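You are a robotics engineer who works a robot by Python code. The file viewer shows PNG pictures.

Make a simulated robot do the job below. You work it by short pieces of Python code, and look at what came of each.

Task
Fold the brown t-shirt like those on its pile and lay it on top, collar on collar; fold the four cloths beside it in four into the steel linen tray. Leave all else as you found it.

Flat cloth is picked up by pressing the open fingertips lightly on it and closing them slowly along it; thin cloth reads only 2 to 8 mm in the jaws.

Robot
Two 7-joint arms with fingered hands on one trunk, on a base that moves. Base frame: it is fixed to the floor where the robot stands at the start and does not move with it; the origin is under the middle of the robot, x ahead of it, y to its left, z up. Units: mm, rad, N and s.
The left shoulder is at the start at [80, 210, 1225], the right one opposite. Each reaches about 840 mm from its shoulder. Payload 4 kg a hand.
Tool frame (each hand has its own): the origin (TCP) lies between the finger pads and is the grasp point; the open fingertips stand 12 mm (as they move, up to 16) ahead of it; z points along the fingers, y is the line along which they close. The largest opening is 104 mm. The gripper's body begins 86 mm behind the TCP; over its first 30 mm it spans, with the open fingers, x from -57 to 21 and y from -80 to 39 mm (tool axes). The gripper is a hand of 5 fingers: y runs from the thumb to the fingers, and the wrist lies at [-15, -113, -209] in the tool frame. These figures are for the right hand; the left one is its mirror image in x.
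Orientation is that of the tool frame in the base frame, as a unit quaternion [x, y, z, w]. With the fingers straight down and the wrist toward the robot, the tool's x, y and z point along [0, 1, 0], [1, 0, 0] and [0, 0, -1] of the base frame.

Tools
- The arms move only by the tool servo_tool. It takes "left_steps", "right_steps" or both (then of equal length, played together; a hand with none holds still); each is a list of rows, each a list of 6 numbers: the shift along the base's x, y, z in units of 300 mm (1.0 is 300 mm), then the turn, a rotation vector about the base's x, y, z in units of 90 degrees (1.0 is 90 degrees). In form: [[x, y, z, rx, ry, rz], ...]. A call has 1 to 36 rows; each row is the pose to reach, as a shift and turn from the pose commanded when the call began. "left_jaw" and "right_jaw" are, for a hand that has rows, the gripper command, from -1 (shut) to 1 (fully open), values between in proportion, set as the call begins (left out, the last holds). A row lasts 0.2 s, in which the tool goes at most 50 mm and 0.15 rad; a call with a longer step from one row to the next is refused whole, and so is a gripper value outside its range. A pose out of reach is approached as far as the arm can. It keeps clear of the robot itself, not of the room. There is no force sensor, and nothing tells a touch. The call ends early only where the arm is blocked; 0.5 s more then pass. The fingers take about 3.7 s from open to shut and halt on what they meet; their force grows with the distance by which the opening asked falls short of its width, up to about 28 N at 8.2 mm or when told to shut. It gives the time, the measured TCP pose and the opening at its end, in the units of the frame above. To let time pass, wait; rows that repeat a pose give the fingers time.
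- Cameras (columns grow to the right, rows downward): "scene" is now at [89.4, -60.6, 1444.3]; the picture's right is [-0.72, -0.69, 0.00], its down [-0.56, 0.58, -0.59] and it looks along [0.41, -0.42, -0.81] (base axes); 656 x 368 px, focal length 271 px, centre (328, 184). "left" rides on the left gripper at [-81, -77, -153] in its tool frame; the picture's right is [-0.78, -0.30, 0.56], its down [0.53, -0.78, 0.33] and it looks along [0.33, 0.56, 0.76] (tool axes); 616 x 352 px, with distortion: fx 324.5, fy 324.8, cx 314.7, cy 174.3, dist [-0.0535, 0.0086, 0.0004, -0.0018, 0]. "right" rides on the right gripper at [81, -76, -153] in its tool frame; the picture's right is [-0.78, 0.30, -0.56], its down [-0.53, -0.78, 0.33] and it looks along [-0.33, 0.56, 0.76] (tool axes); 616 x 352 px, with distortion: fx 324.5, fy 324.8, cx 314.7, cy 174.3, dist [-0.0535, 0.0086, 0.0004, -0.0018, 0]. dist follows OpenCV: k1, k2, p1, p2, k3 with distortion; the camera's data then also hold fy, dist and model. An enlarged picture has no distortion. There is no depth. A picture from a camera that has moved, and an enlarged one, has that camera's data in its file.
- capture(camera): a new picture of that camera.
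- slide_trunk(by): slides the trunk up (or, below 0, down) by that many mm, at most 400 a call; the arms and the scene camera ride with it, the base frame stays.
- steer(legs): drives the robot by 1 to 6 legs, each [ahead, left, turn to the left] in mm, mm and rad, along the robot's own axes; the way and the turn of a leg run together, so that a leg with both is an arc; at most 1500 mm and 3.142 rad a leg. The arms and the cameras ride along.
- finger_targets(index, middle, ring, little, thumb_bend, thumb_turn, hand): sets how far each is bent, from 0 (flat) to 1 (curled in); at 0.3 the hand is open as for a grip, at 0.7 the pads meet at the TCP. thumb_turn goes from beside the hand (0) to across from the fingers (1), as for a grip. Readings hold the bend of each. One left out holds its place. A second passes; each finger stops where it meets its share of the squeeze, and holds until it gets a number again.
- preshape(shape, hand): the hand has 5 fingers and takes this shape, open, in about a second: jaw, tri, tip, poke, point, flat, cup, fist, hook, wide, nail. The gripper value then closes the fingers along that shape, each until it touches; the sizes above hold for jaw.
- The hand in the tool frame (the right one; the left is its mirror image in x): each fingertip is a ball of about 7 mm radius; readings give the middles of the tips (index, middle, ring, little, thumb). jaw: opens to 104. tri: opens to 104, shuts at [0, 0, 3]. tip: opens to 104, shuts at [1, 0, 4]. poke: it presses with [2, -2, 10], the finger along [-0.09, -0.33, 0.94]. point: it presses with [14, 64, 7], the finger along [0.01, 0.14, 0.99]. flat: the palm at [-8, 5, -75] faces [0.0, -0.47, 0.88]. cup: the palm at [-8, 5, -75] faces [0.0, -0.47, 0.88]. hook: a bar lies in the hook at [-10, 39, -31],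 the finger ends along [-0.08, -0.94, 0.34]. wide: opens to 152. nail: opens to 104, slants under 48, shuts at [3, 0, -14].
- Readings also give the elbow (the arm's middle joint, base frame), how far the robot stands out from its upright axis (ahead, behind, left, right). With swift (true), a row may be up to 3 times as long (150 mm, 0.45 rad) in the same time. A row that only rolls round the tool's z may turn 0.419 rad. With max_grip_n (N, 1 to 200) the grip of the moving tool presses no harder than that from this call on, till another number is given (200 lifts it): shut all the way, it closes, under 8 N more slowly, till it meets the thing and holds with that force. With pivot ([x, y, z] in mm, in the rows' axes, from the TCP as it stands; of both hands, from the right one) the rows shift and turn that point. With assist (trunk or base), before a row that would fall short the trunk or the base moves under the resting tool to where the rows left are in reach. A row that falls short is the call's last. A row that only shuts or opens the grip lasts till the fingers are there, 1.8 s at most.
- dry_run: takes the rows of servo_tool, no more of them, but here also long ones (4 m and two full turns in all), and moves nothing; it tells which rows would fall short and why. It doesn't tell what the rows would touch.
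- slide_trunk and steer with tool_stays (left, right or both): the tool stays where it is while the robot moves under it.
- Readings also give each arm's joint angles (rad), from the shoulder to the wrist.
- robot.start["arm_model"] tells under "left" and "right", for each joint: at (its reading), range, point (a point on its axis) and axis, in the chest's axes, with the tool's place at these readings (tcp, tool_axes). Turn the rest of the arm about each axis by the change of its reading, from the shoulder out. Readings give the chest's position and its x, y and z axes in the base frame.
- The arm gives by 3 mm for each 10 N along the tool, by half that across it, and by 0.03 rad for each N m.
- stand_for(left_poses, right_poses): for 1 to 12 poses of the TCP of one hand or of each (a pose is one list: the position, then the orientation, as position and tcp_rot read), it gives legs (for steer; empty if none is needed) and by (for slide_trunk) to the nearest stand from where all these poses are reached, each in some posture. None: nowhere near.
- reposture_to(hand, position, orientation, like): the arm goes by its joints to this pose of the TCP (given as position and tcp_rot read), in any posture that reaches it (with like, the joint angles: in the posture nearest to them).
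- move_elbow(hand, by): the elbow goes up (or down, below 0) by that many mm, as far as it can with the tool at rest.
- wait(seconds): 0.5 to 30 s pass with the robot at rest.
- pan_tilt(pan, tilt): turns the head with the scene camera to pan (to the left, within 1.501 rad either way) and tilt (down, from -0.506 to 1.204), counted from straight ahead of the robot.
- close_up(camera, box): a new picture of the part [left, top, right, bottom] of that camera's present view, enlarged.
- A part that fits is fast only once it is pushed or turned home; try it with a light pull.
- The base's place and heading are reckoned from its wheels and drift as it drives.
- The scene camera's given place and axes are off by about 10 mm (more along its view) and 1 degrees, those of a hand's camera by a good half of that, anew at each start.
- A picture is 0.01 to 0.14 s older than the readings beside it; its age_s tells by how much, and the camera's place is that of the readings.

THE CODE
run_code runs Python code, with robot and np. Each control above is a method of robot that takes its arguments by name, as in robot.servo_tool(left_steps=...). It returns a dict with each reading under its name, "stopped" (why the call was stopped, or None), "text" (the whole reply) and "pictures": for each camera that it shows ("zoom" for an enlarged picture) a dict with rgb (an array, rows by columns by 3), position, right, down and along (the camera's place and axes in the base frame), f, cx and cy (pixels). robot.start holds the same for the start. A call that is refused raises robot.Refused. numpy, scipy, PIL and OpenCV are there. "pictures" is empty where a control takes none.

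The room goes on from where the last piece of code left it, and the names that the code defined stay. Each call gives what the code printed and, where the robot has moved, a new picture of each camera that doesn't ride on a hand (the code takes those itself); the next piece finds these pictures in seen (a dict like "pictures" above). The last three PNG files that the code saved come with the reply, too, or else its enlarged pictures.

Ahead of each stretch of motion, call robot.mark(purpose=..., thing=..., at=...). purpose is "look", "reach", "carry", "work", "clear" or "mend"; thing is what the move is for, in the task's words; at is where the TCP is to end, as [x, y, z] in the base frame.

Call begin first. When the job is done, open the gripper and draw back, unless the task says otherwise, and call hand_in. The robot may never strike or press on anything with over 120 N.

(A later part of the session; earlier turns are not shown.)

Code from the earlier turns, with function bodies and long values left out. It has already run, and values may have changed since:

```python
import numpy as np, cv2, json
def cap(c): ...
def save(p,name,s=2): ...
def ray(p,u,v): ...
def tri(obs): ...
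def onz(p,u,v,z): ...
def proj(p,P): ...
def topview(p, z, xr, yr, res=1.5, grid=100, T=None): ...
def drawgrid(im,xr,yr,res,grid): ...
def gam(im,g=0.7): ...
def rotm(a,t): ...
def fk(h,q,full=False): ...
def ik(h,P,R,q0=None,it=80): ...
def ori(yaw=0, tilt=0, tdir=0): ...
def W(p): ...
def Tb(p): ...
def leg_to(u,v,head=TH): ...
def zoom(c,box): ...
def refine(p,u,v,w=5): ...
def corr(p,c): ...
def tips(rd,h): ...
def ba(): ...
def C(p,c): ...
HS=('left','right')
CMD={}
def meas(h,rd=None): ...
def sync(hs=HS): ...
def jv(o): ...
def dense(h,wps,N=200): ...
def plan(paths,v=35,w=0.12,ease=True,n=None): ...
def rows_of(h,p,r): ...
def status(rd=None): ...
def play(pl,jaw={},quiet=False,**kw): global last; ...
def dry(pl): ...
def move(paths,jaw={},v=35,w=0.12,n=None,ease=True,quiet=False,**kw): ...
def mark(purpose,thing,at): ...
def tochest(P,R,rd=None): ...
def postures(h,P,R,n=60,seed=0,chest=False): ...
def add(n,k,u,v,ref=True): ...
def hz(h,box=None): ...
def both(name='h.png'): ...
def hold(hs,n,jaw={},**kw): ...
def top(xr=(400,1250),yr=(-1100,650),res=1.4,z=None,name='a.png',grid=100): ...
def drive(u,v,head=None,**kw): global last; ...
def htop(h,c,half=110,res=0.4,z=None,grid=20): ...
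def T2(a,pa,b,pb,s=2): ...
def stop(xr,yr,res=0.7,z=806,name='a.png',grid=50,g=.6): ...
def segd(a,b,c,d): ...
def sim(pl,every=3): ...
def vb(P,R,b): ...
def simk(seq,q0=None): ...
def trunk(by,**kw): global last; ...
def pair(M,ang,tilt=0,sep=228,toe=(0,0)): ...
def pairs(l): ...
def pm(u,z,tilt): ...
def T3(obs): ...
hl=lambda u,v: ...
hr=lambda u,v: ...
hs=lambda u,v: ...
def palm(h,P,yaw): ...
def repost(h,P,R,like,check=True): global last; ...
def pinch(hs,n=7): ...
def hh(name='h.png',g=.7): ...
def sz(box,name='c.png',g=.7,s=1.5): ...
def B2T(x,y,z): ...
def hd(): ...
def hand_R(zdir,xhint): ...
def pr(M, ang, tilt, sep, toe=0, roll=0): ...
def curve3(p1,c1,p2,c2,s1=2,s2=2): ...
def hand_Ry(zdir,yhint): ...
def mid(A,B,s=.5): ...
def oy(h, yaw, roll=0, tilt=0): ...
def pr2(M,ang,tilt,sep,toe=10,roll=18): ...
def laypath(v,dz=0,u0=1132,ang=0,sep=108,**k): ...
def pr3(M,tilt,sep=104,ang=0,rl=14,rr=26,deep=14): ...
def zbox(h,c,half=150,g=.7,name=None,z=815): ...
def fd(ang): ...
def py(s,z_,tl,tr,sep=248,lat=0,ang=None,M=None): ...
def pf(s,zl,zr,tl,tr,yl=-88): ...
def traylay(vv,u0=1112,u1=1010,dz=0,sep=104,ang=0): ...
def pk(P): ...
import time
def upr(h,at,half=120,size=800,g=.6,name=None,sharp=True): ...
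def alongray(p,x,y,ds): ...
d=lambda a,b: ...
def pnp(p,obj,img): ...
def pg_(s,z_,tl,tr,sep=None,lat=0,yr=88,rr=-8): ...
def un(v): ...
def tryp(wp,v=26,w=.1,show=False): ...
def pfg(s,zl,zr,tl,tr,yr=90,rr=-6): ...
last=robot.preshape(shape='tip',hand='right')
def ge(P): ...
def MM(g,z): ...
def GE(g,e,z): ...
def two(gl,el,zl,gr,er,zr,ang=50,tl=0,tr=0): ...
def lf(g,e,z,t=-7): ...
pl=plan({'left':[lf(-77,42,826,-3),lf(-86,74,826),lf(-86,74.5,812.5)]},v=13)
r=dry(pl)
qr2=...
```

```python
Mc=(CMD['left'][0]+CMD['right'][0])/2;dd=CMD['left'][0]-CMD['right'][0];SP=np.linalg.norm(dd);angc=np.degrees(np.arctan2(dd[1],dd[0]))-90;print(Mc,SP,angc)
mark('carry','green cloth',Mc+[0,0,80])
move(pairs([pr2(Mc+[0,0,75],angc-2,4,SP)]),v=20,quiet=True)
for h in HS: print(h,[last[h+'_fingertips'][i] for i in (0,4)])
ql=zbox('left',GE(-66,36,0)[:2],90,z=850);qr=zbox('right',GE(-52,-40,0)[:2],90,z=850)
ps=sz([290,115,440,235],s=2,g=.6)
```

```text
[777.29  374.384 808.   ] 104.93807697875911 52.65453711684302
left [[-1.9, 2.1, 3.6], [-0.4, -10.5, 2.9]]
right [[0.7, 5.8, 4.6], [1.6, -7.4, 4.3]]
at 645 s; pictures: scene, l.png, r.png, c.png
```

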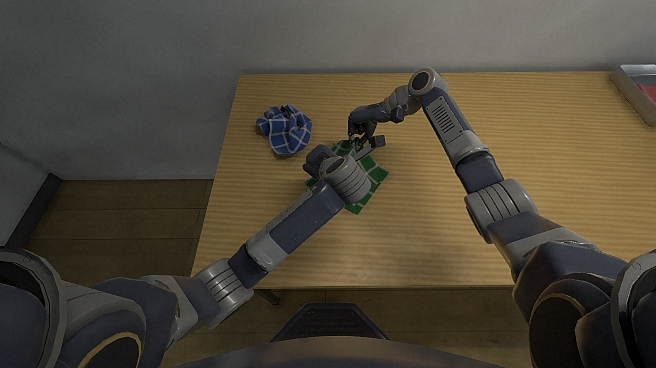

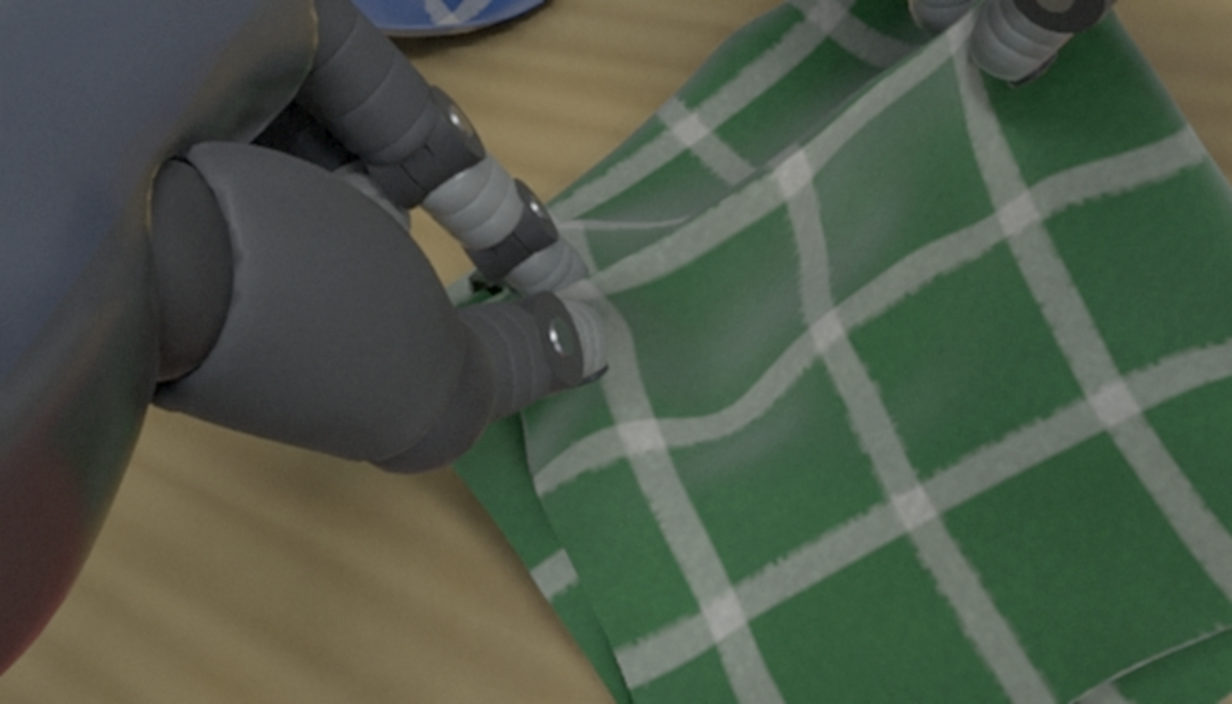

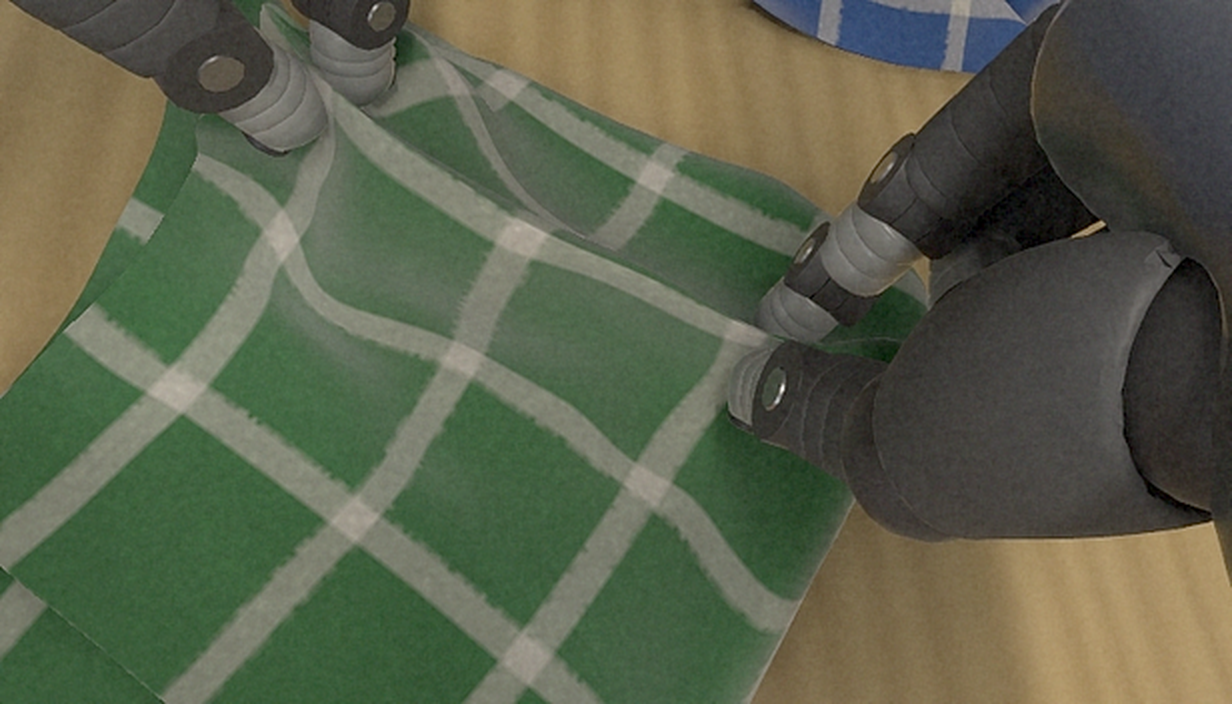

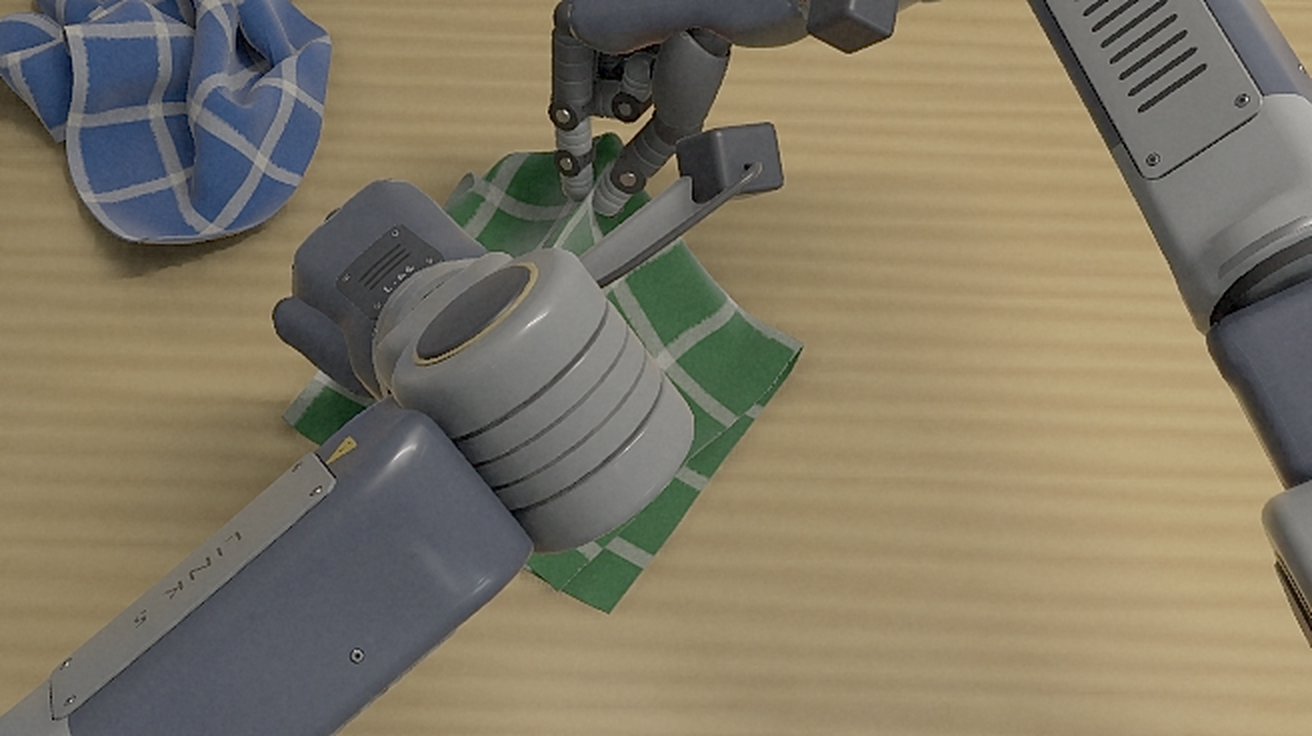

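```python
mark('carry','green cloth',[1000,-730,860])
wp=[pr2(Mc+[0,0,160],40,12,SP),pr2(B2T(565,0,1085),hd(),28,SP)]
pl,ok=tryp(wp,v=30,w=.11)
if ok:
    play(pl)
    for h in HS: print(h,[last[h+'_fingertips'][i] for i in (0,4)])
    Mh=B2T(565,0,1010)
    time.sleep(1)
    ul=upr('left',Mh+[0,20,0],110);ur=upr('right',Mh-[0,20,0],110)
    ps=sz([270,70,390,170],s=2,g=.6)
```

```text
12 every row is in reach
!! time: 647.7
left_position: [888.8, 105.2, 1060.9]
left_tcp_rot: [0.811, 0.533, 0.01, 0.241]
left_opening: 0.0
left_shape: tip
left_bend: [0.7, 1.0, 1.0, 1.0, 0.69, 1.0]
left_fingertips: [[-1.9, 2.1, 3.6], [9.6, -2.4, -58.5], [24.6, -4.5, -66.2], [37.1, -6.2, -71.5], [1.4, -9.6, 3.5]]
left_joint angles: [0.133, 0.463, -0.644, 1.979, -0.098, -1.319, 0.66]
left_elbow: [652.0, 424.0, 979.0]
right_position: [877.4, 6.9, 1062.0]
right_tcp_rot: [0.665, 0.714, 0.214, 0.05]
right_opening: 0.0
right_shape: tip
right_bend: [0.68, 1.0, 1.0, 1.0, 0.7, 1.0]
right_fingertips: [[0.7, 5.8, 4.6], [-9.4, -2.0, -58.9], [-25.2, -5.1, -64.5], [-37.9, -6.3, -69.8], [-0.6, -8.1, 3.1]]
right_joint angles: [0.478, 0.648, -0.702, 1.787, 0.681, -1.201, 0.101]
right_elbow: [474.0, -83.0, 1007.0]
left joints allow a turn about the tool's z of: [4.014, -3.316]
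right joints allow a turn about the tool's z of: [1.571, -3.142]
trunk travel left (down, up): [-630.0, 210.0]
robot x, y, heading: [378.0, 279.6, -0.39]
stands out: [600.0, 270.0, 300.0, 360.0]
chest position: [383.1, 276.7, 1255.0]
chest axes: [[0.925, -0.38, -0.0029], [0.38, 0.925, 0.0009], [0.0024, -0.002, 1.0]]
head pan, tilt: [0.0, 1.051]
stopped in row 11 (left hand): the arm was blocked; the commanded pose is now the measured one
left [ 777.   444.1 1060.9] err [-26.  -19.9 -24.1] [-0.035  0.07   0.216] open 0.0 elbow [434. 645. 979.] q [ 0.13  0.46 -0.64  1.98 -0.1  -1.32  0.66]
right [ 805.   349.2 1062. ] err [  0.7  -9.9 -23. ] [-0.023  0.097  0.223] open 0.0 elbow [ 469.  109. 1007.] q [ 0.48  0.65 -0.7   1.79  0.68 -1.2   0.1 ]
t 647.7 base [239. 405.] 0.7 chest z 1255.0 stopped stopped in row 11 (left hand): the arm was blocked; the commanded pose is now the measured one
Traceback (most recent call last):
  File "code262", line 5, in <module>
    play(pl)
    ~~~~^^^^
  File "code12", line 55, in play
    print('!!',last['text']);status();raise RuntimeError('stopped/short')
                                      ^^^^^^^^^^^^^^^^^^^^^^^^^^^^^^^^^^^
RuntimeError: stopped/short
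at 648 s; pictures: scene
```

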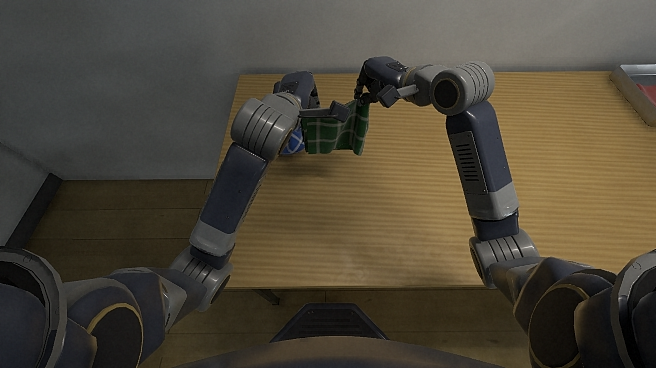

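```python
for h in HS: CMD[h]=meas(h)
Mh=(CMD['left'][0]+CMD['right'][0])/2-[0,0,70]
ul=upr('left',Mh+[0,20,0],120);ur=upr('right',Mh-[0,10,0],120)
ps=sz([270,70,390,170],s=2,g=.6)
```

```text
at 650 s; pictures: l.png, r.png, c.png
```

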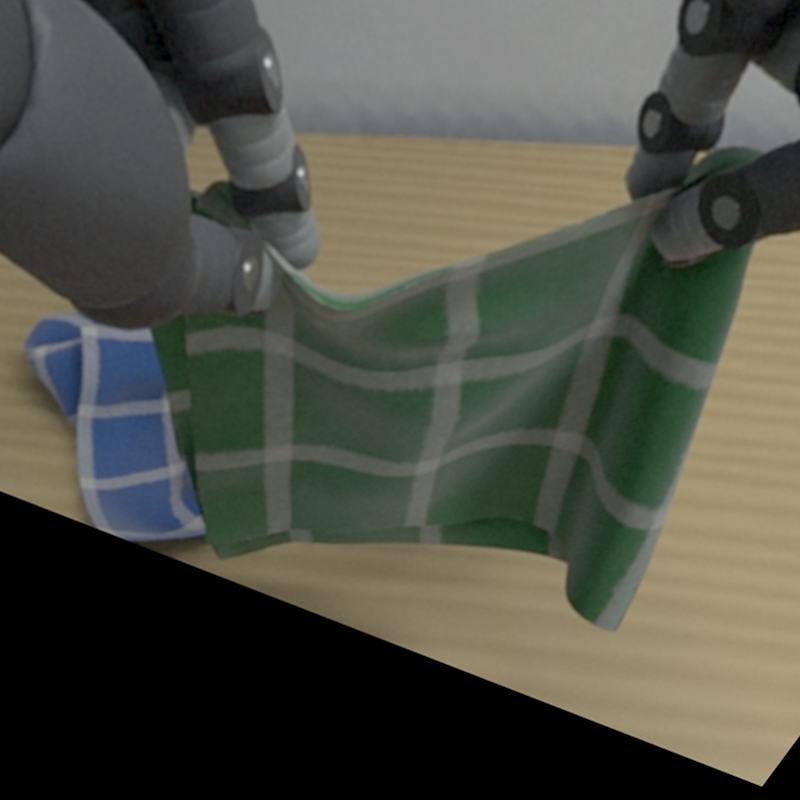

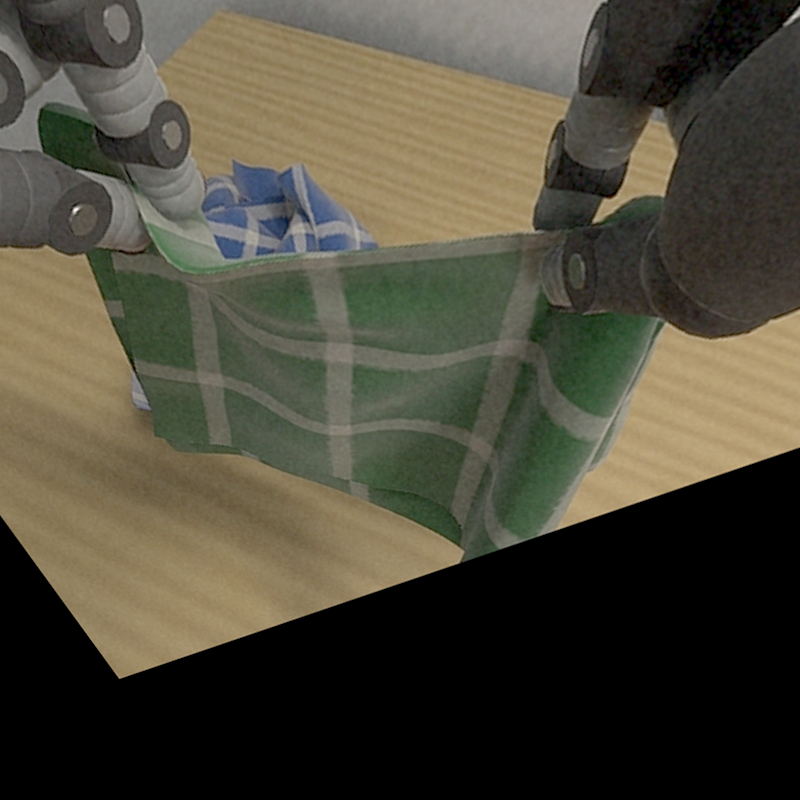

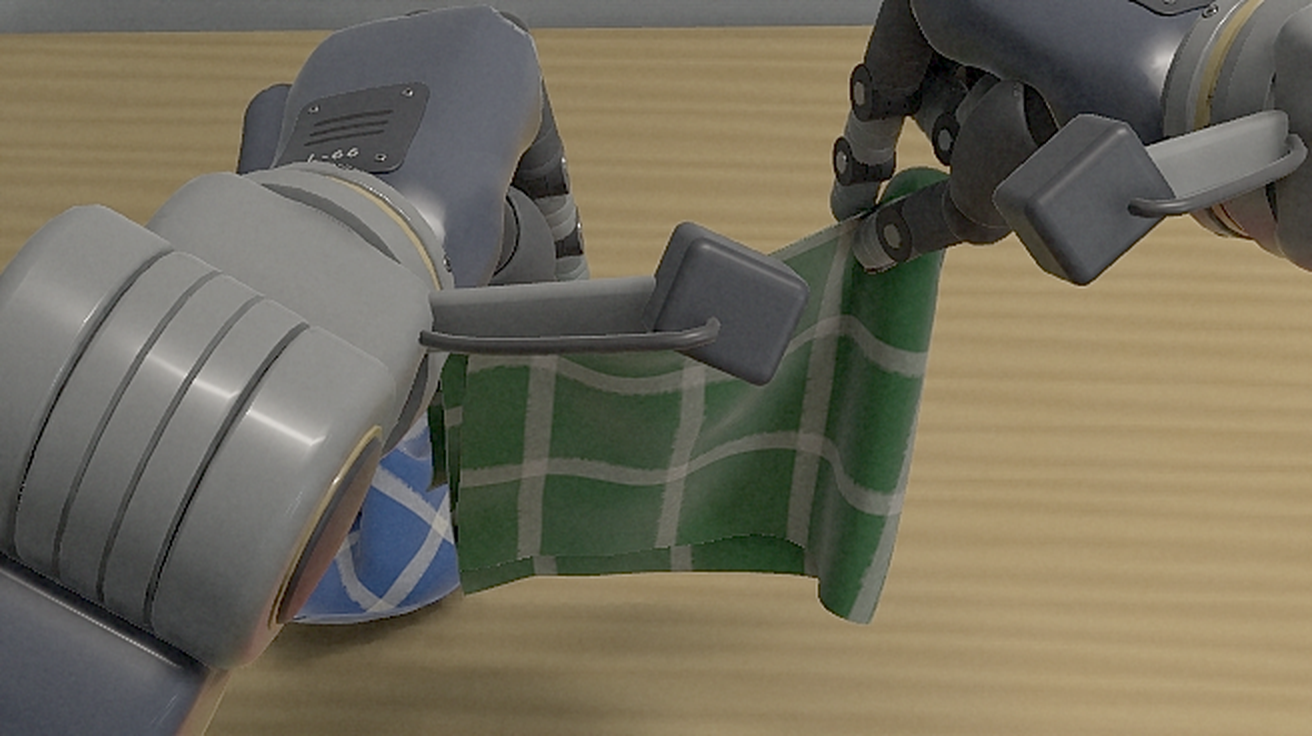

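```python
SP=106
pl,ok=tryp([pr2(B2T(565,0,1085),hd(),28,SP)],v=16,w=.07)
if ok:
    play(pl,quiet=True)
    drive(266,-718,0)
    for h in HS: print(h,[last[h+'_fingertips'][i] for i in (0,4)])
    p=stop((880,1260),(-1120,-560),0.6,z=850)
    Mh=(CMD['left'][0]+CMD['right'][0])/2-[0,0,70]
    ul=upr('left',Mh+[0,20,0],130);ur=upr('right',Mh-[0,10,0],130)
```

```text
5 every row is in reach
left [ 826.2 -663.2 1085.9] err [-1.6 -1.6  0.8] [-0.002  0.    -0.002] open 0.0 elbow [ 473. -460.  990.] q [ 0.28  0.54 -0.59  1.92  0.27 -1.2   0.33]
right [ 828.  -765.5 1084.9] err [-0.8  2.2  0. ] [-0.002 -0.     0.003] open 0.0 elbow [ 485. -998.  996.] q [ 0.38  0.58 -0.72  1.92  0.29 -1.18  0.39]
t 658.0 base [ 269. -720.] 1.0 chest z 1255.0 stopped None
left [[-2.6, 0.1, 2.5], [7.4, -7.6, 0.8]]
right [[0.7, 5.8, 4.6], [-0.6, -8.1, 3.1]]
at 659 s; pictures: scene, a.png, l.png, r.png
```

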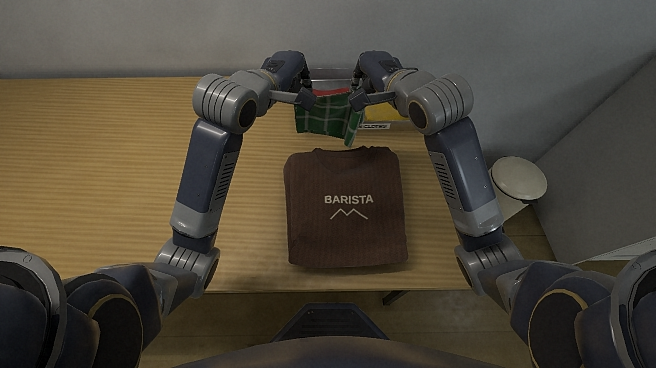

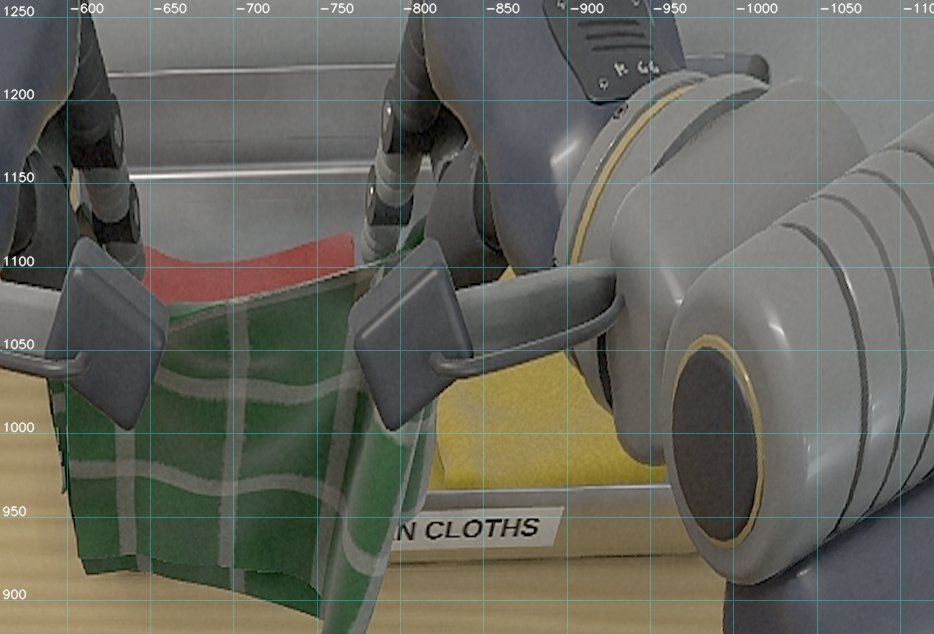

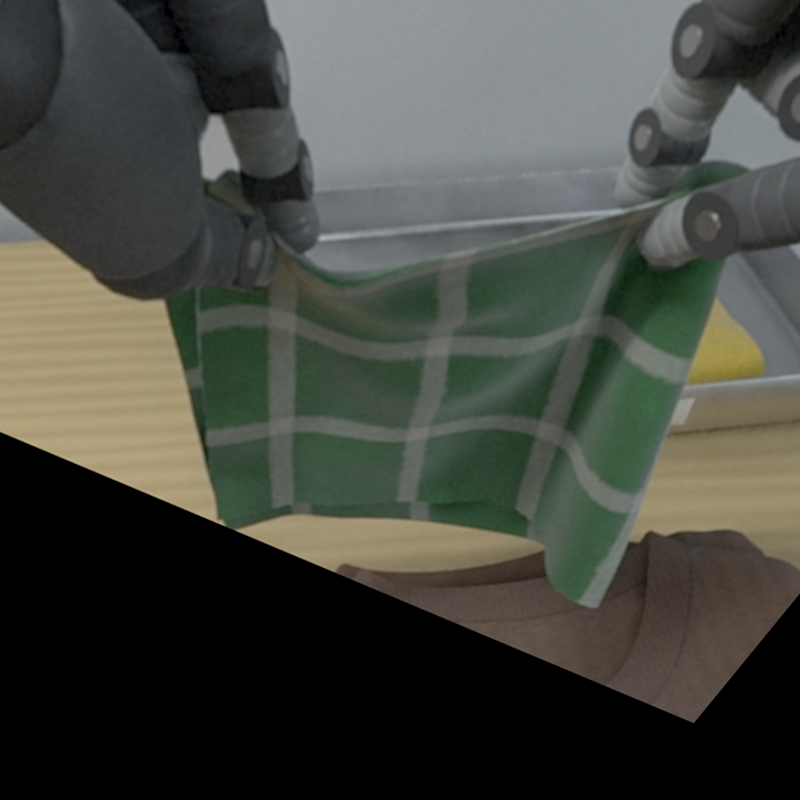

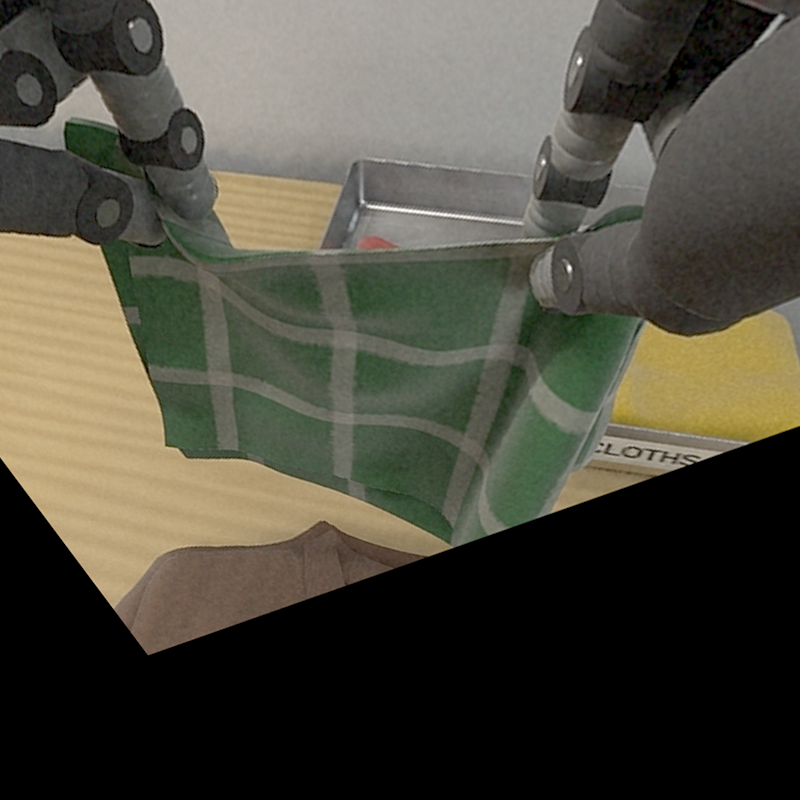

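```python
vv=-706
trunk(-70,tool_stays='both')
T=lambda u,z,t,v_=None,a=0,sep=None: pr2([u,v_ or vv,z],a,t,sep or SP)
out=[T(980,1060,42),T(1118,1000,52)]
down=[T(1120,972,52),T(1110,964,50),T(1080,946,47),T(1046,920,40),T(1021,892,28),T(1016,872,18)]
pl,ok=tryp(out+down,v=26)
if ok:
    move(pairs(out),v=28,max_grip_n=12)
    for h in HS: print(h,[last[h+'_fingertips'][i] for i in (0,4)])
    ps=sz([270,50,390,125],s=2,g=.6)
    ul=upr('left',[1120,vv+10,920],130);ur=upr('right',[1120,vv-10,920],130)
```

```text
left [ 826.3 -663.2 1086.3] err [-1.5 -1.5  1.2] [-0.003  0.     0.   ] open 0.0 elbow [ 531. -453.  959.] q [ 0.23  0.78 -0.53  1.93  0.35 -1.41  0.42]
right [ 827.8 -764.4 1085.4] err [-1.   3.3  0.5] [-0.003 -0.003 -0.001] open 0.0 elbow [  542. -1003.   967.] q [ 0.31  0.81 -0.64  1.93  0.38 -1.38  0.48]
t 661.5 base [ 269. -720.] 1.0 chest z 1185.2 stopped None
24 every row is in reach
left [1118.8 -654.6 1001. ] err [ 0.8 -1.6  1. ] [-0.001  0.001 -0.001] open 0.0 elbow [ 629. -451. 1120.] q [ 0.12  1.35 -1.68  0.43  1.31  0.22  0.31]
right [1118.7 -755.8  999.9] err [ 0.7  3.2 -0.1] [-0.001 -0.003  0.001] open 0.0 elbow [ 624. -967. 1071.] q [ 0.08  1.21 -1.08  0.46  0.74  0.1   0.3 ]
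t 664.8 base [ 269. -720.] 1.0 chest z 1185.2 stopped None
left [[-2.2, 2.2, 4.0], [8.3, -8.3, 2.4]]
right [[0.9, 5.1, 4.7], [-0.5, -8.7, 3.8]]
at 666 s; pictures: scene, c.png, l.png, r.png
```

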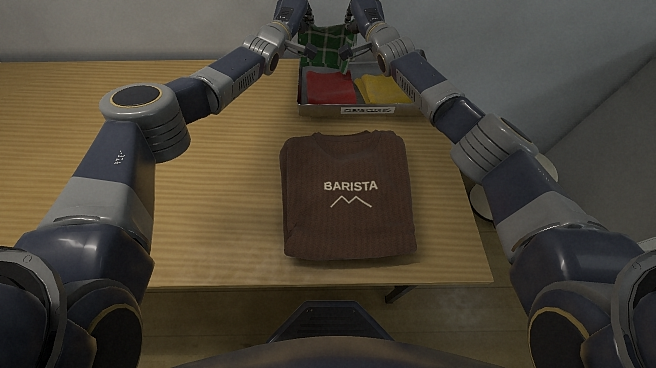

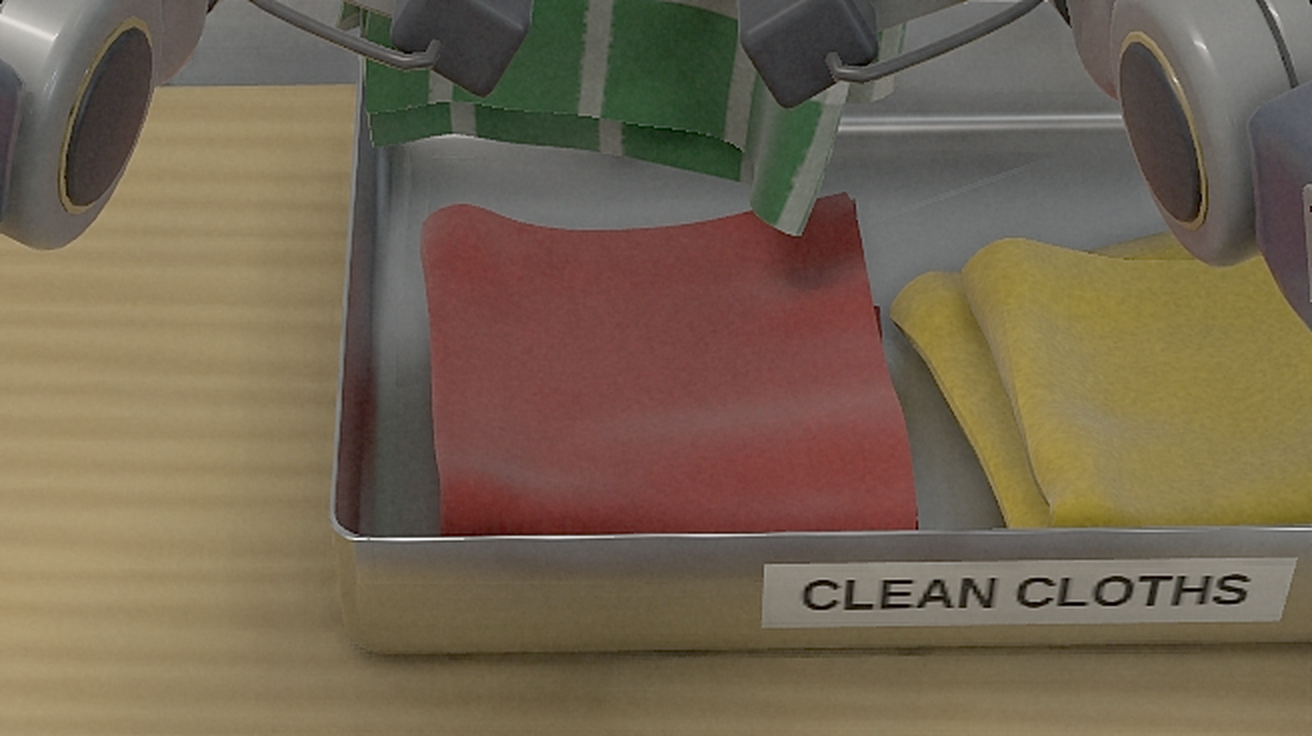

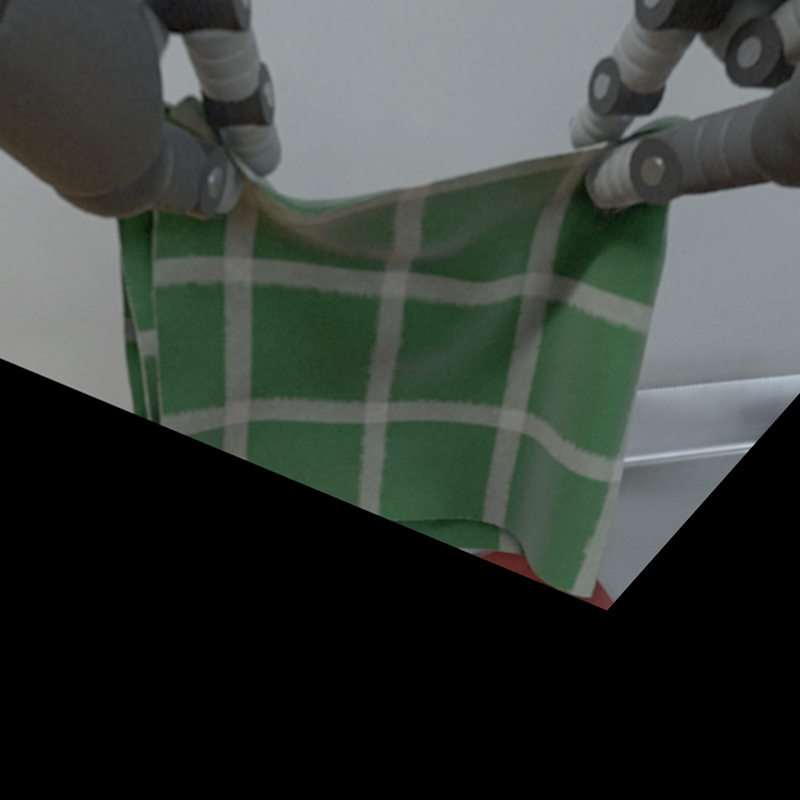

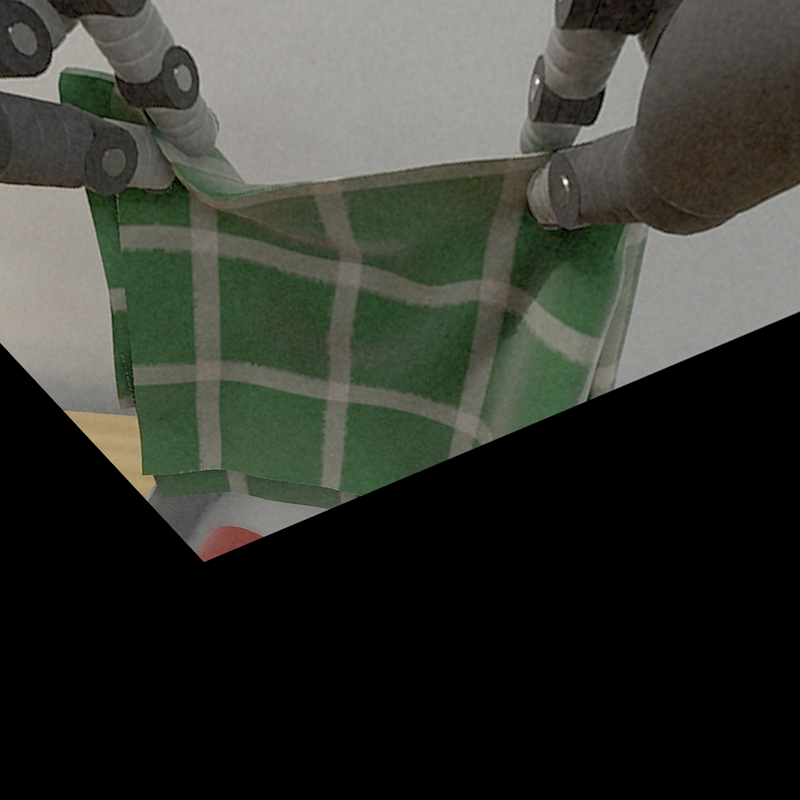

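```python
print('near-left bot',T3([(ur,160,497),(ps,373/2,145/2)]),'near-left top',T3([(ur,143,474),(ps,368/2,113/2)]))
print('near-right',T3([(ul,590,597),(ps,800/2,237/2)]))
print('far-left',T3([(ur,122,405),(ps,340/2,27/2)]))
print('red far-left',T3([(ur,230,527),(ps,460/2,205/2)]),'red far right',Tb(onz(ps,848/2,193/2,832)).round(0),'red left near',Tb(onz(ps,441/2,530/2,835)).round(0),'right near',Tb(onz(ps,916/2,525/2,835)).round(0))
print('rim',Tb(onz(ps,600/2,537/2,850)).round(0),Tb(onz(ps,345/2,300/2,850)).round(0))
for z in (870,890): print('far-right',Tb(onz(ps,890/2,95/2,z)).round(0))
```

```text
near-left bot (array([1128. , -615.1,  857.6]), [1.4, 1.4]) near-left top (array([1121.8, -615.1,  874.3]), [0.7, 0.7])
near-right (array([1079.4, -752.9,  863. ]), [0.1, 0.1])
far-left (array([1131.6, -607.5,  898.3]), [0.1, 0.1])
red far-left (array([1134.4, -640.1,  833.9]), [1.7, 1.7]) red far right [1142. -771.  832.] red left near [ 978. -644.  835.] right near [ 983. -788.  835.]
rim [ 960. -693.  850.] [1064. -609.  850.]
far-right [1140. -782.  870.]
far-right [1112. -780.  890.]
at 666 s; pictures: none, as the robot has not moved
```

```python
vv=-716
down=[T(1127,975,57),T(1120,958,56),T(1096,945,52),T(1062,926,44)]
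down2=[T(1034,902,34),T(1018,880,22)]
pl,ok=tryp(down+down2,v=20)
if ok:
    move(pairs(down),v=18)
    ps=sz([270,50,390,125],s=2,g=.6)
    ul=upr('left',[1090,vv+10,870],130);ur=upr('right',[1090,vv-10,870],130)
```

```text
12 every row is in reach
left [1061.  -663.7  925.9] err [-1.  -0.7 -0.1] [ 0.    -0.003 -0.004] open 0.0 elbow [ 601. -415. 1068.] q [ 0.27  1.17 -1.5   0.73  2.14  0.14 -0.76]
right [1061.7 -766.2  925.2] err [-0.3  2.8 -0.8] [-0.002 -0.001 -0.002] open 0.0 elbow [ 573. -974.  991.] q [ 0.15  0.92 -0.72  0.76  0.65 -0.13  0.01]
t 668.7 base [ 269. -720.] 1.0 chest z 1185.9 stopped None
at 669 s; pictures: scene, c.png, l.png, r.png
```

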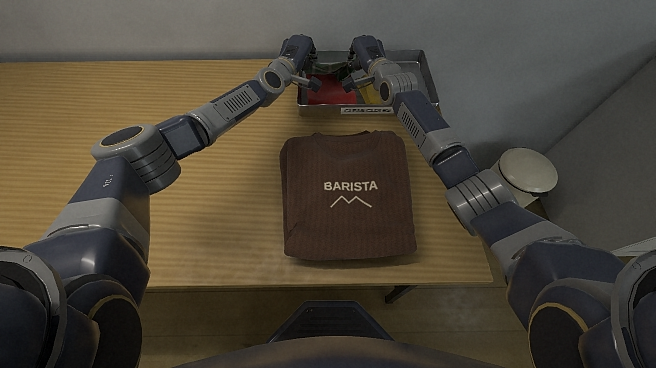

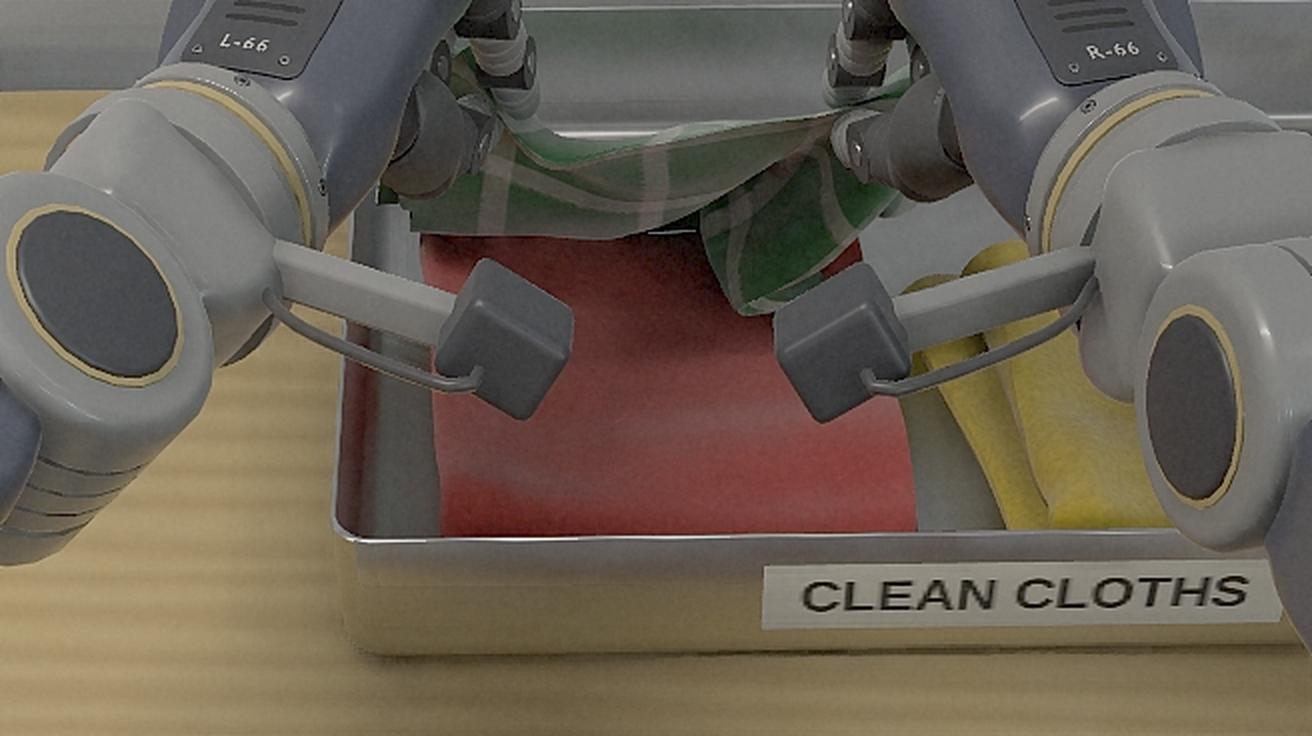

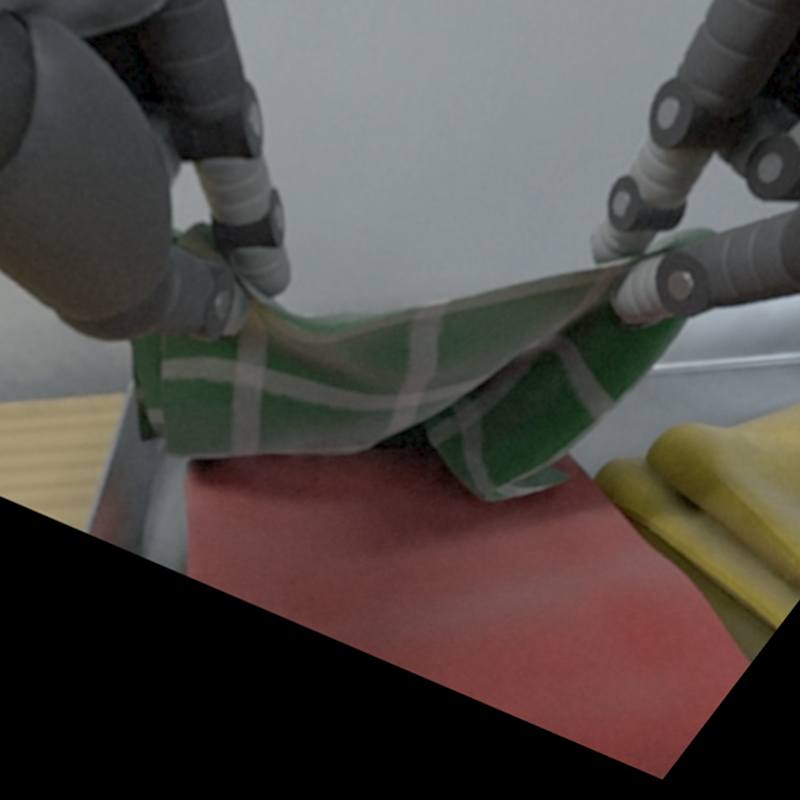

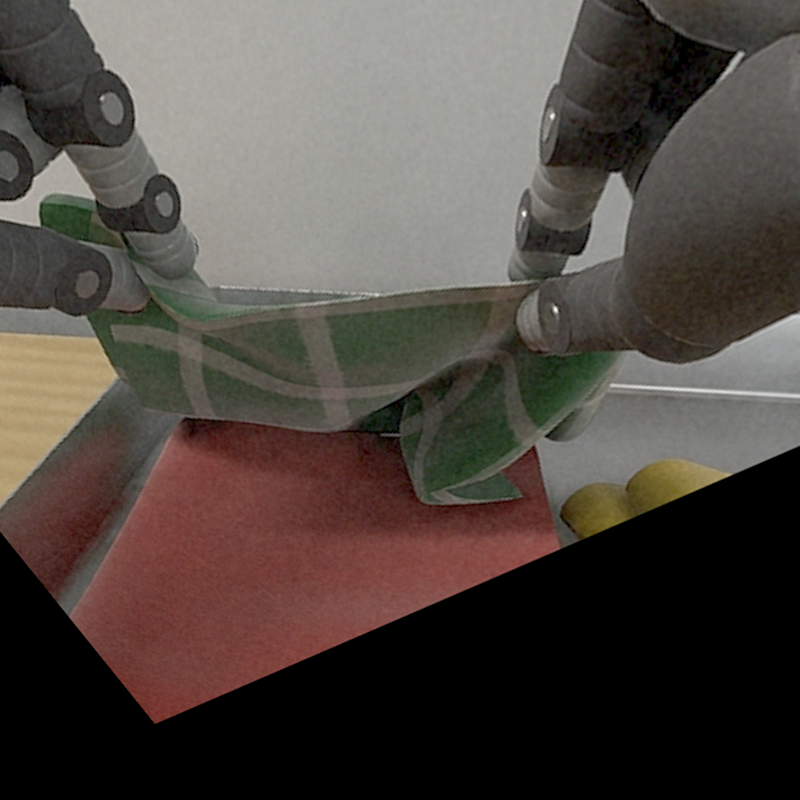

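```python
mark('mend','green cloth (corner folded under)',[1150,-769,985])
move(pairs([T(1085,975,50),T(1100,1005,54)]),v=22,quiet=True)
trunk(-48,tool_stays='both')
drive(286,-720,1.0,tool_stays='both')
for u,z,t in ((1150,990,60),(1160,990,62),(1170,990,62),(1160,990,70)):
    print(u,z,t,end=': ');tryp([T(u,z,t)])
ps=sz([270,40,390,115],s=2,g=.6)
ul=upr('left',[1100,vv+10,920],130);ur=upr('right',[1100,vv-10,920],130)
for h in HS: print(h,[last[h+'_fingertips'][i] for i in (0,4)])
```

```text
left [1100.2 -663.8 1004.3] err [ 0.2 -0.8 -0.7] [ 0.     0.001 -0.001] open 0.0 elbow [ 602. -466.  993.] q [ 0.11  1.12 -0.7   0.7   1.07 -0.12 -0.4 ]
right [1100.2 -766.6 1004.8] err [ 0.2  2.4 -0.2] [-0.004 -0.003  0.001] open 0.0 elbow [ 607. -977.  991.] q [ 0.14  1.11 -0.73  0.74  0.73 -0.12 -0.04]
t 673.4 base [ 269. -720.] 1.0 chest z 1137.0 stopped None
left [1098.9 -664.5 1005.7] err [-1.1 -1.5  0.7] [-0.    -0.002  0.   ] open 0.0 elbow [ 604. -477.  966.] q [ 0.08  1.02 -0.52  0.83  0.8  -0.21 -0.3 ]
right [1099.  -766.4 1004.9] err [-1.   2.6 -0.1] [-0.005 -0.005  0.001] open 0.0 elbow [ 610. -971.  966.] q [ 0.13  1.02 -0.61  0.87  0.59 -0.19 -0.03]
t 674.6 base [ 282. -724.] 0.8 chest z 1137.3 stopped None
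1150 990 60: 3 every row is in reach
1160 990 62: 3 every row is in reach
1170 990 62: 4 left hand would fall short: row 4 (row 4: joint 4 at its end (1 is at the shoulder); short by 10.0 mm and 0.017 rad; the last pose is in reach with the trunk moved by -50.0 mm; with assist the robot looks for a place from which the rows are in reach)
1160 990 70: 4 left hand would fall short: row 4 (row 4: joint 4 at its end (1 is at the shoulder); short by 8.0 mm and 0.035 rad; the last pose is in reach with the trunk moved by -50.0 mm; with assist the robot looks for a place from which the rows are in reach)
left [[-2.2, 2.2, 4.0], [8.3, -8.3, 2.4]]
right [[0.9, 5.1, 4.7], [-0.3, -8.5, 4.2]]
at 676 s; pictures: scene, c.png, l.png, r.png
```

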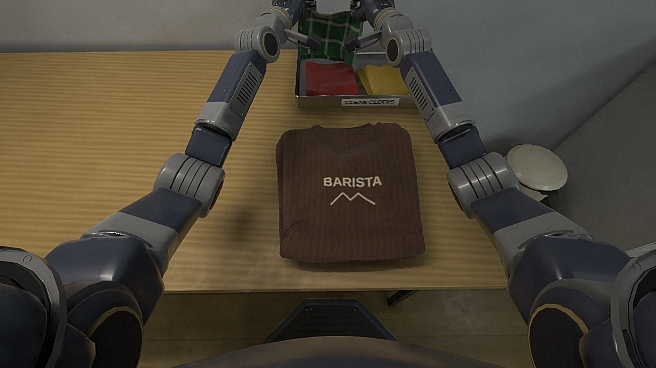

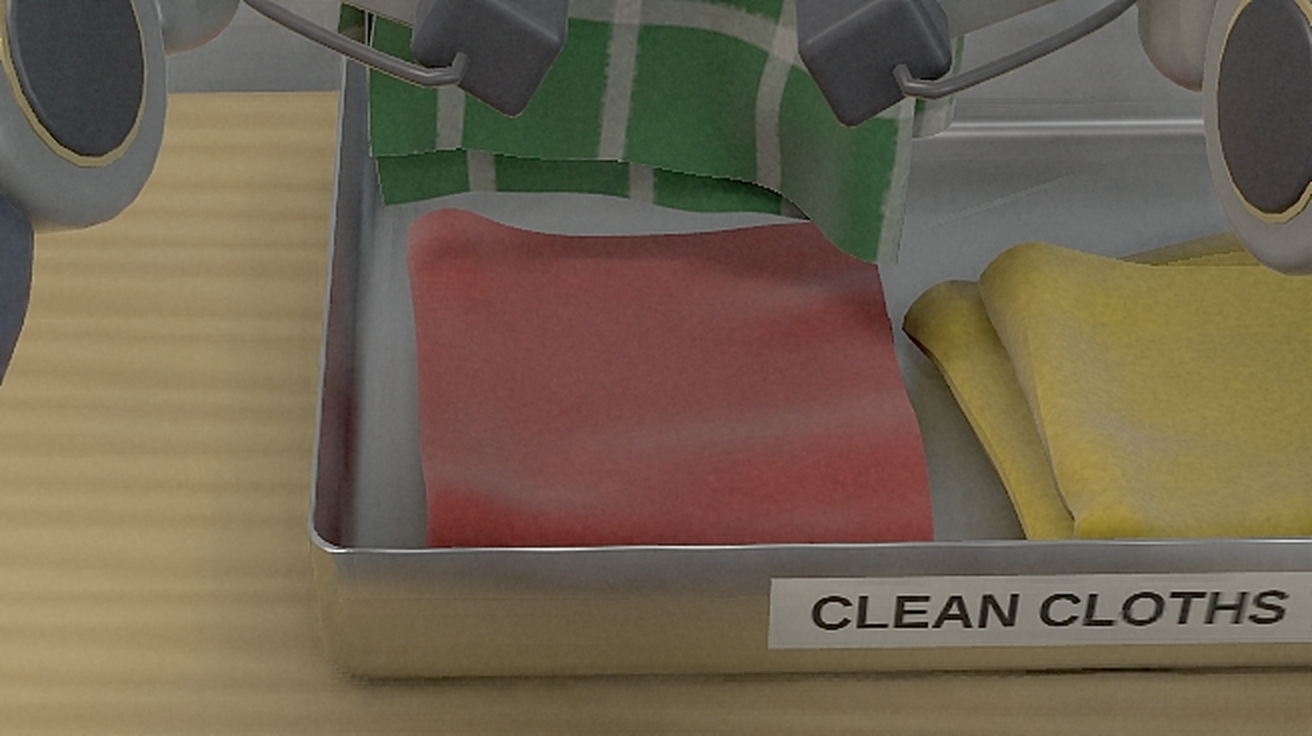

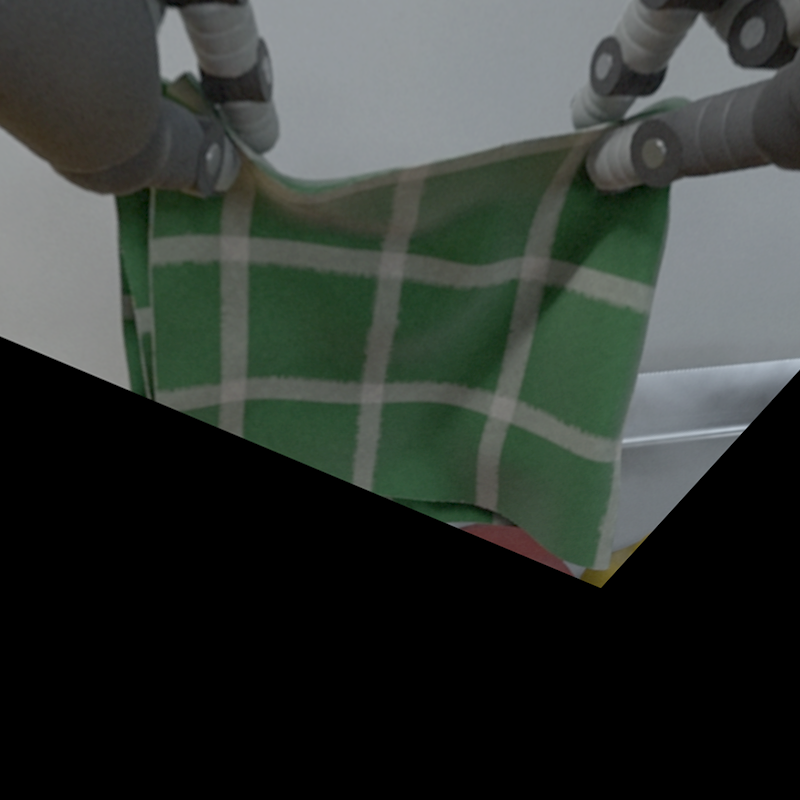

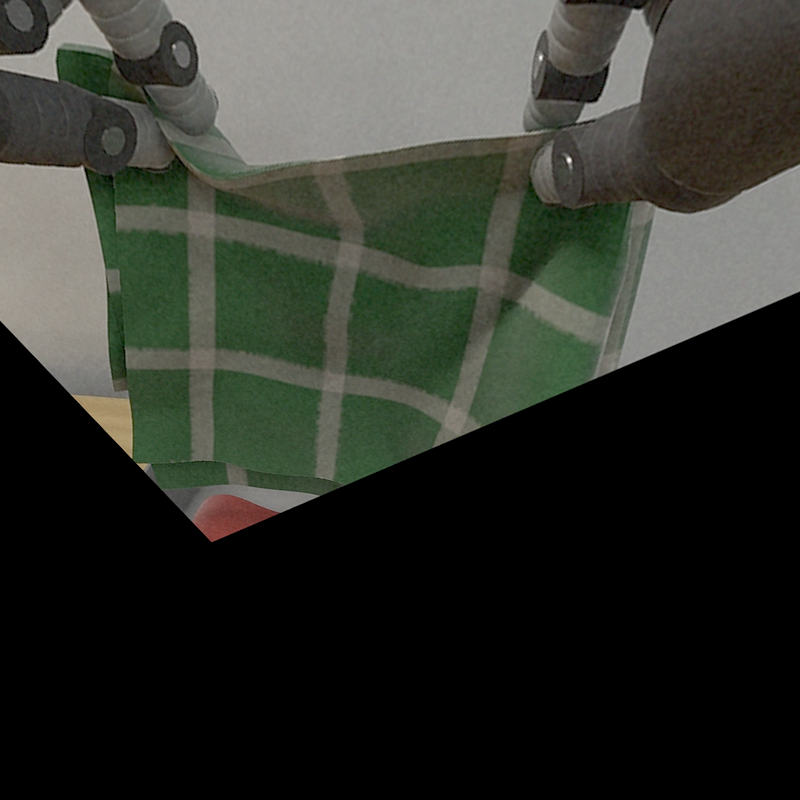

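```python
print('near-left inner',T3([(ur,157,489),(ps,383/2,205/2)]),'near-left outer',T3([(ur,133,463),(ps,371/2,157/2)]))
print('near-right',T3([(ul,607,569),(ps,895/2,264/2)]))
print('far-left',T3([(ur,113,390),(ps,338/2,38/2)]))
print('red far-left',T3([(ur,222,495),(ps,445/2,209/2)]))
for z in (870,890): print('far-right',Tb(onz(ps,945/2,130/2,z)).round(0))
print('rim',Tb(onz(ps,600/2,547/2,850)).round(0),Tb(onz(ps,322/2,300/2,850)).round(0),'red right',Tb(onz(ps,880/2,270/2,828)).round(0),'yellow',Tb(onz(ps,903/2,325/2,815)).round(0))
```

```text
near-left inner (array([1111.9, -622.2,  852.7]), [3.3, 3.3]) near-left outer (array([1102.4, -621.6,  874.8]), [2.9, 2.9])
near-right (array([1079.9, -779.2,  853.2]), [0.1, 0.1])
far-left (array([1112.4, -614.7,  903.5]), [1.0, 1.0])
red far-left (array([1132.6, -639.4,  835.1]), [1.8, 1.8])
far-right [1120. -794.  870.]
far-right [1090. -791.  890.]
rim [ 961. -694.  850.] [1065. -608.  850.] red right [1111. -777.  828.] yellow [1102. -785.  815.]
at 676 s; pictures: none, as the robot has not moved
```

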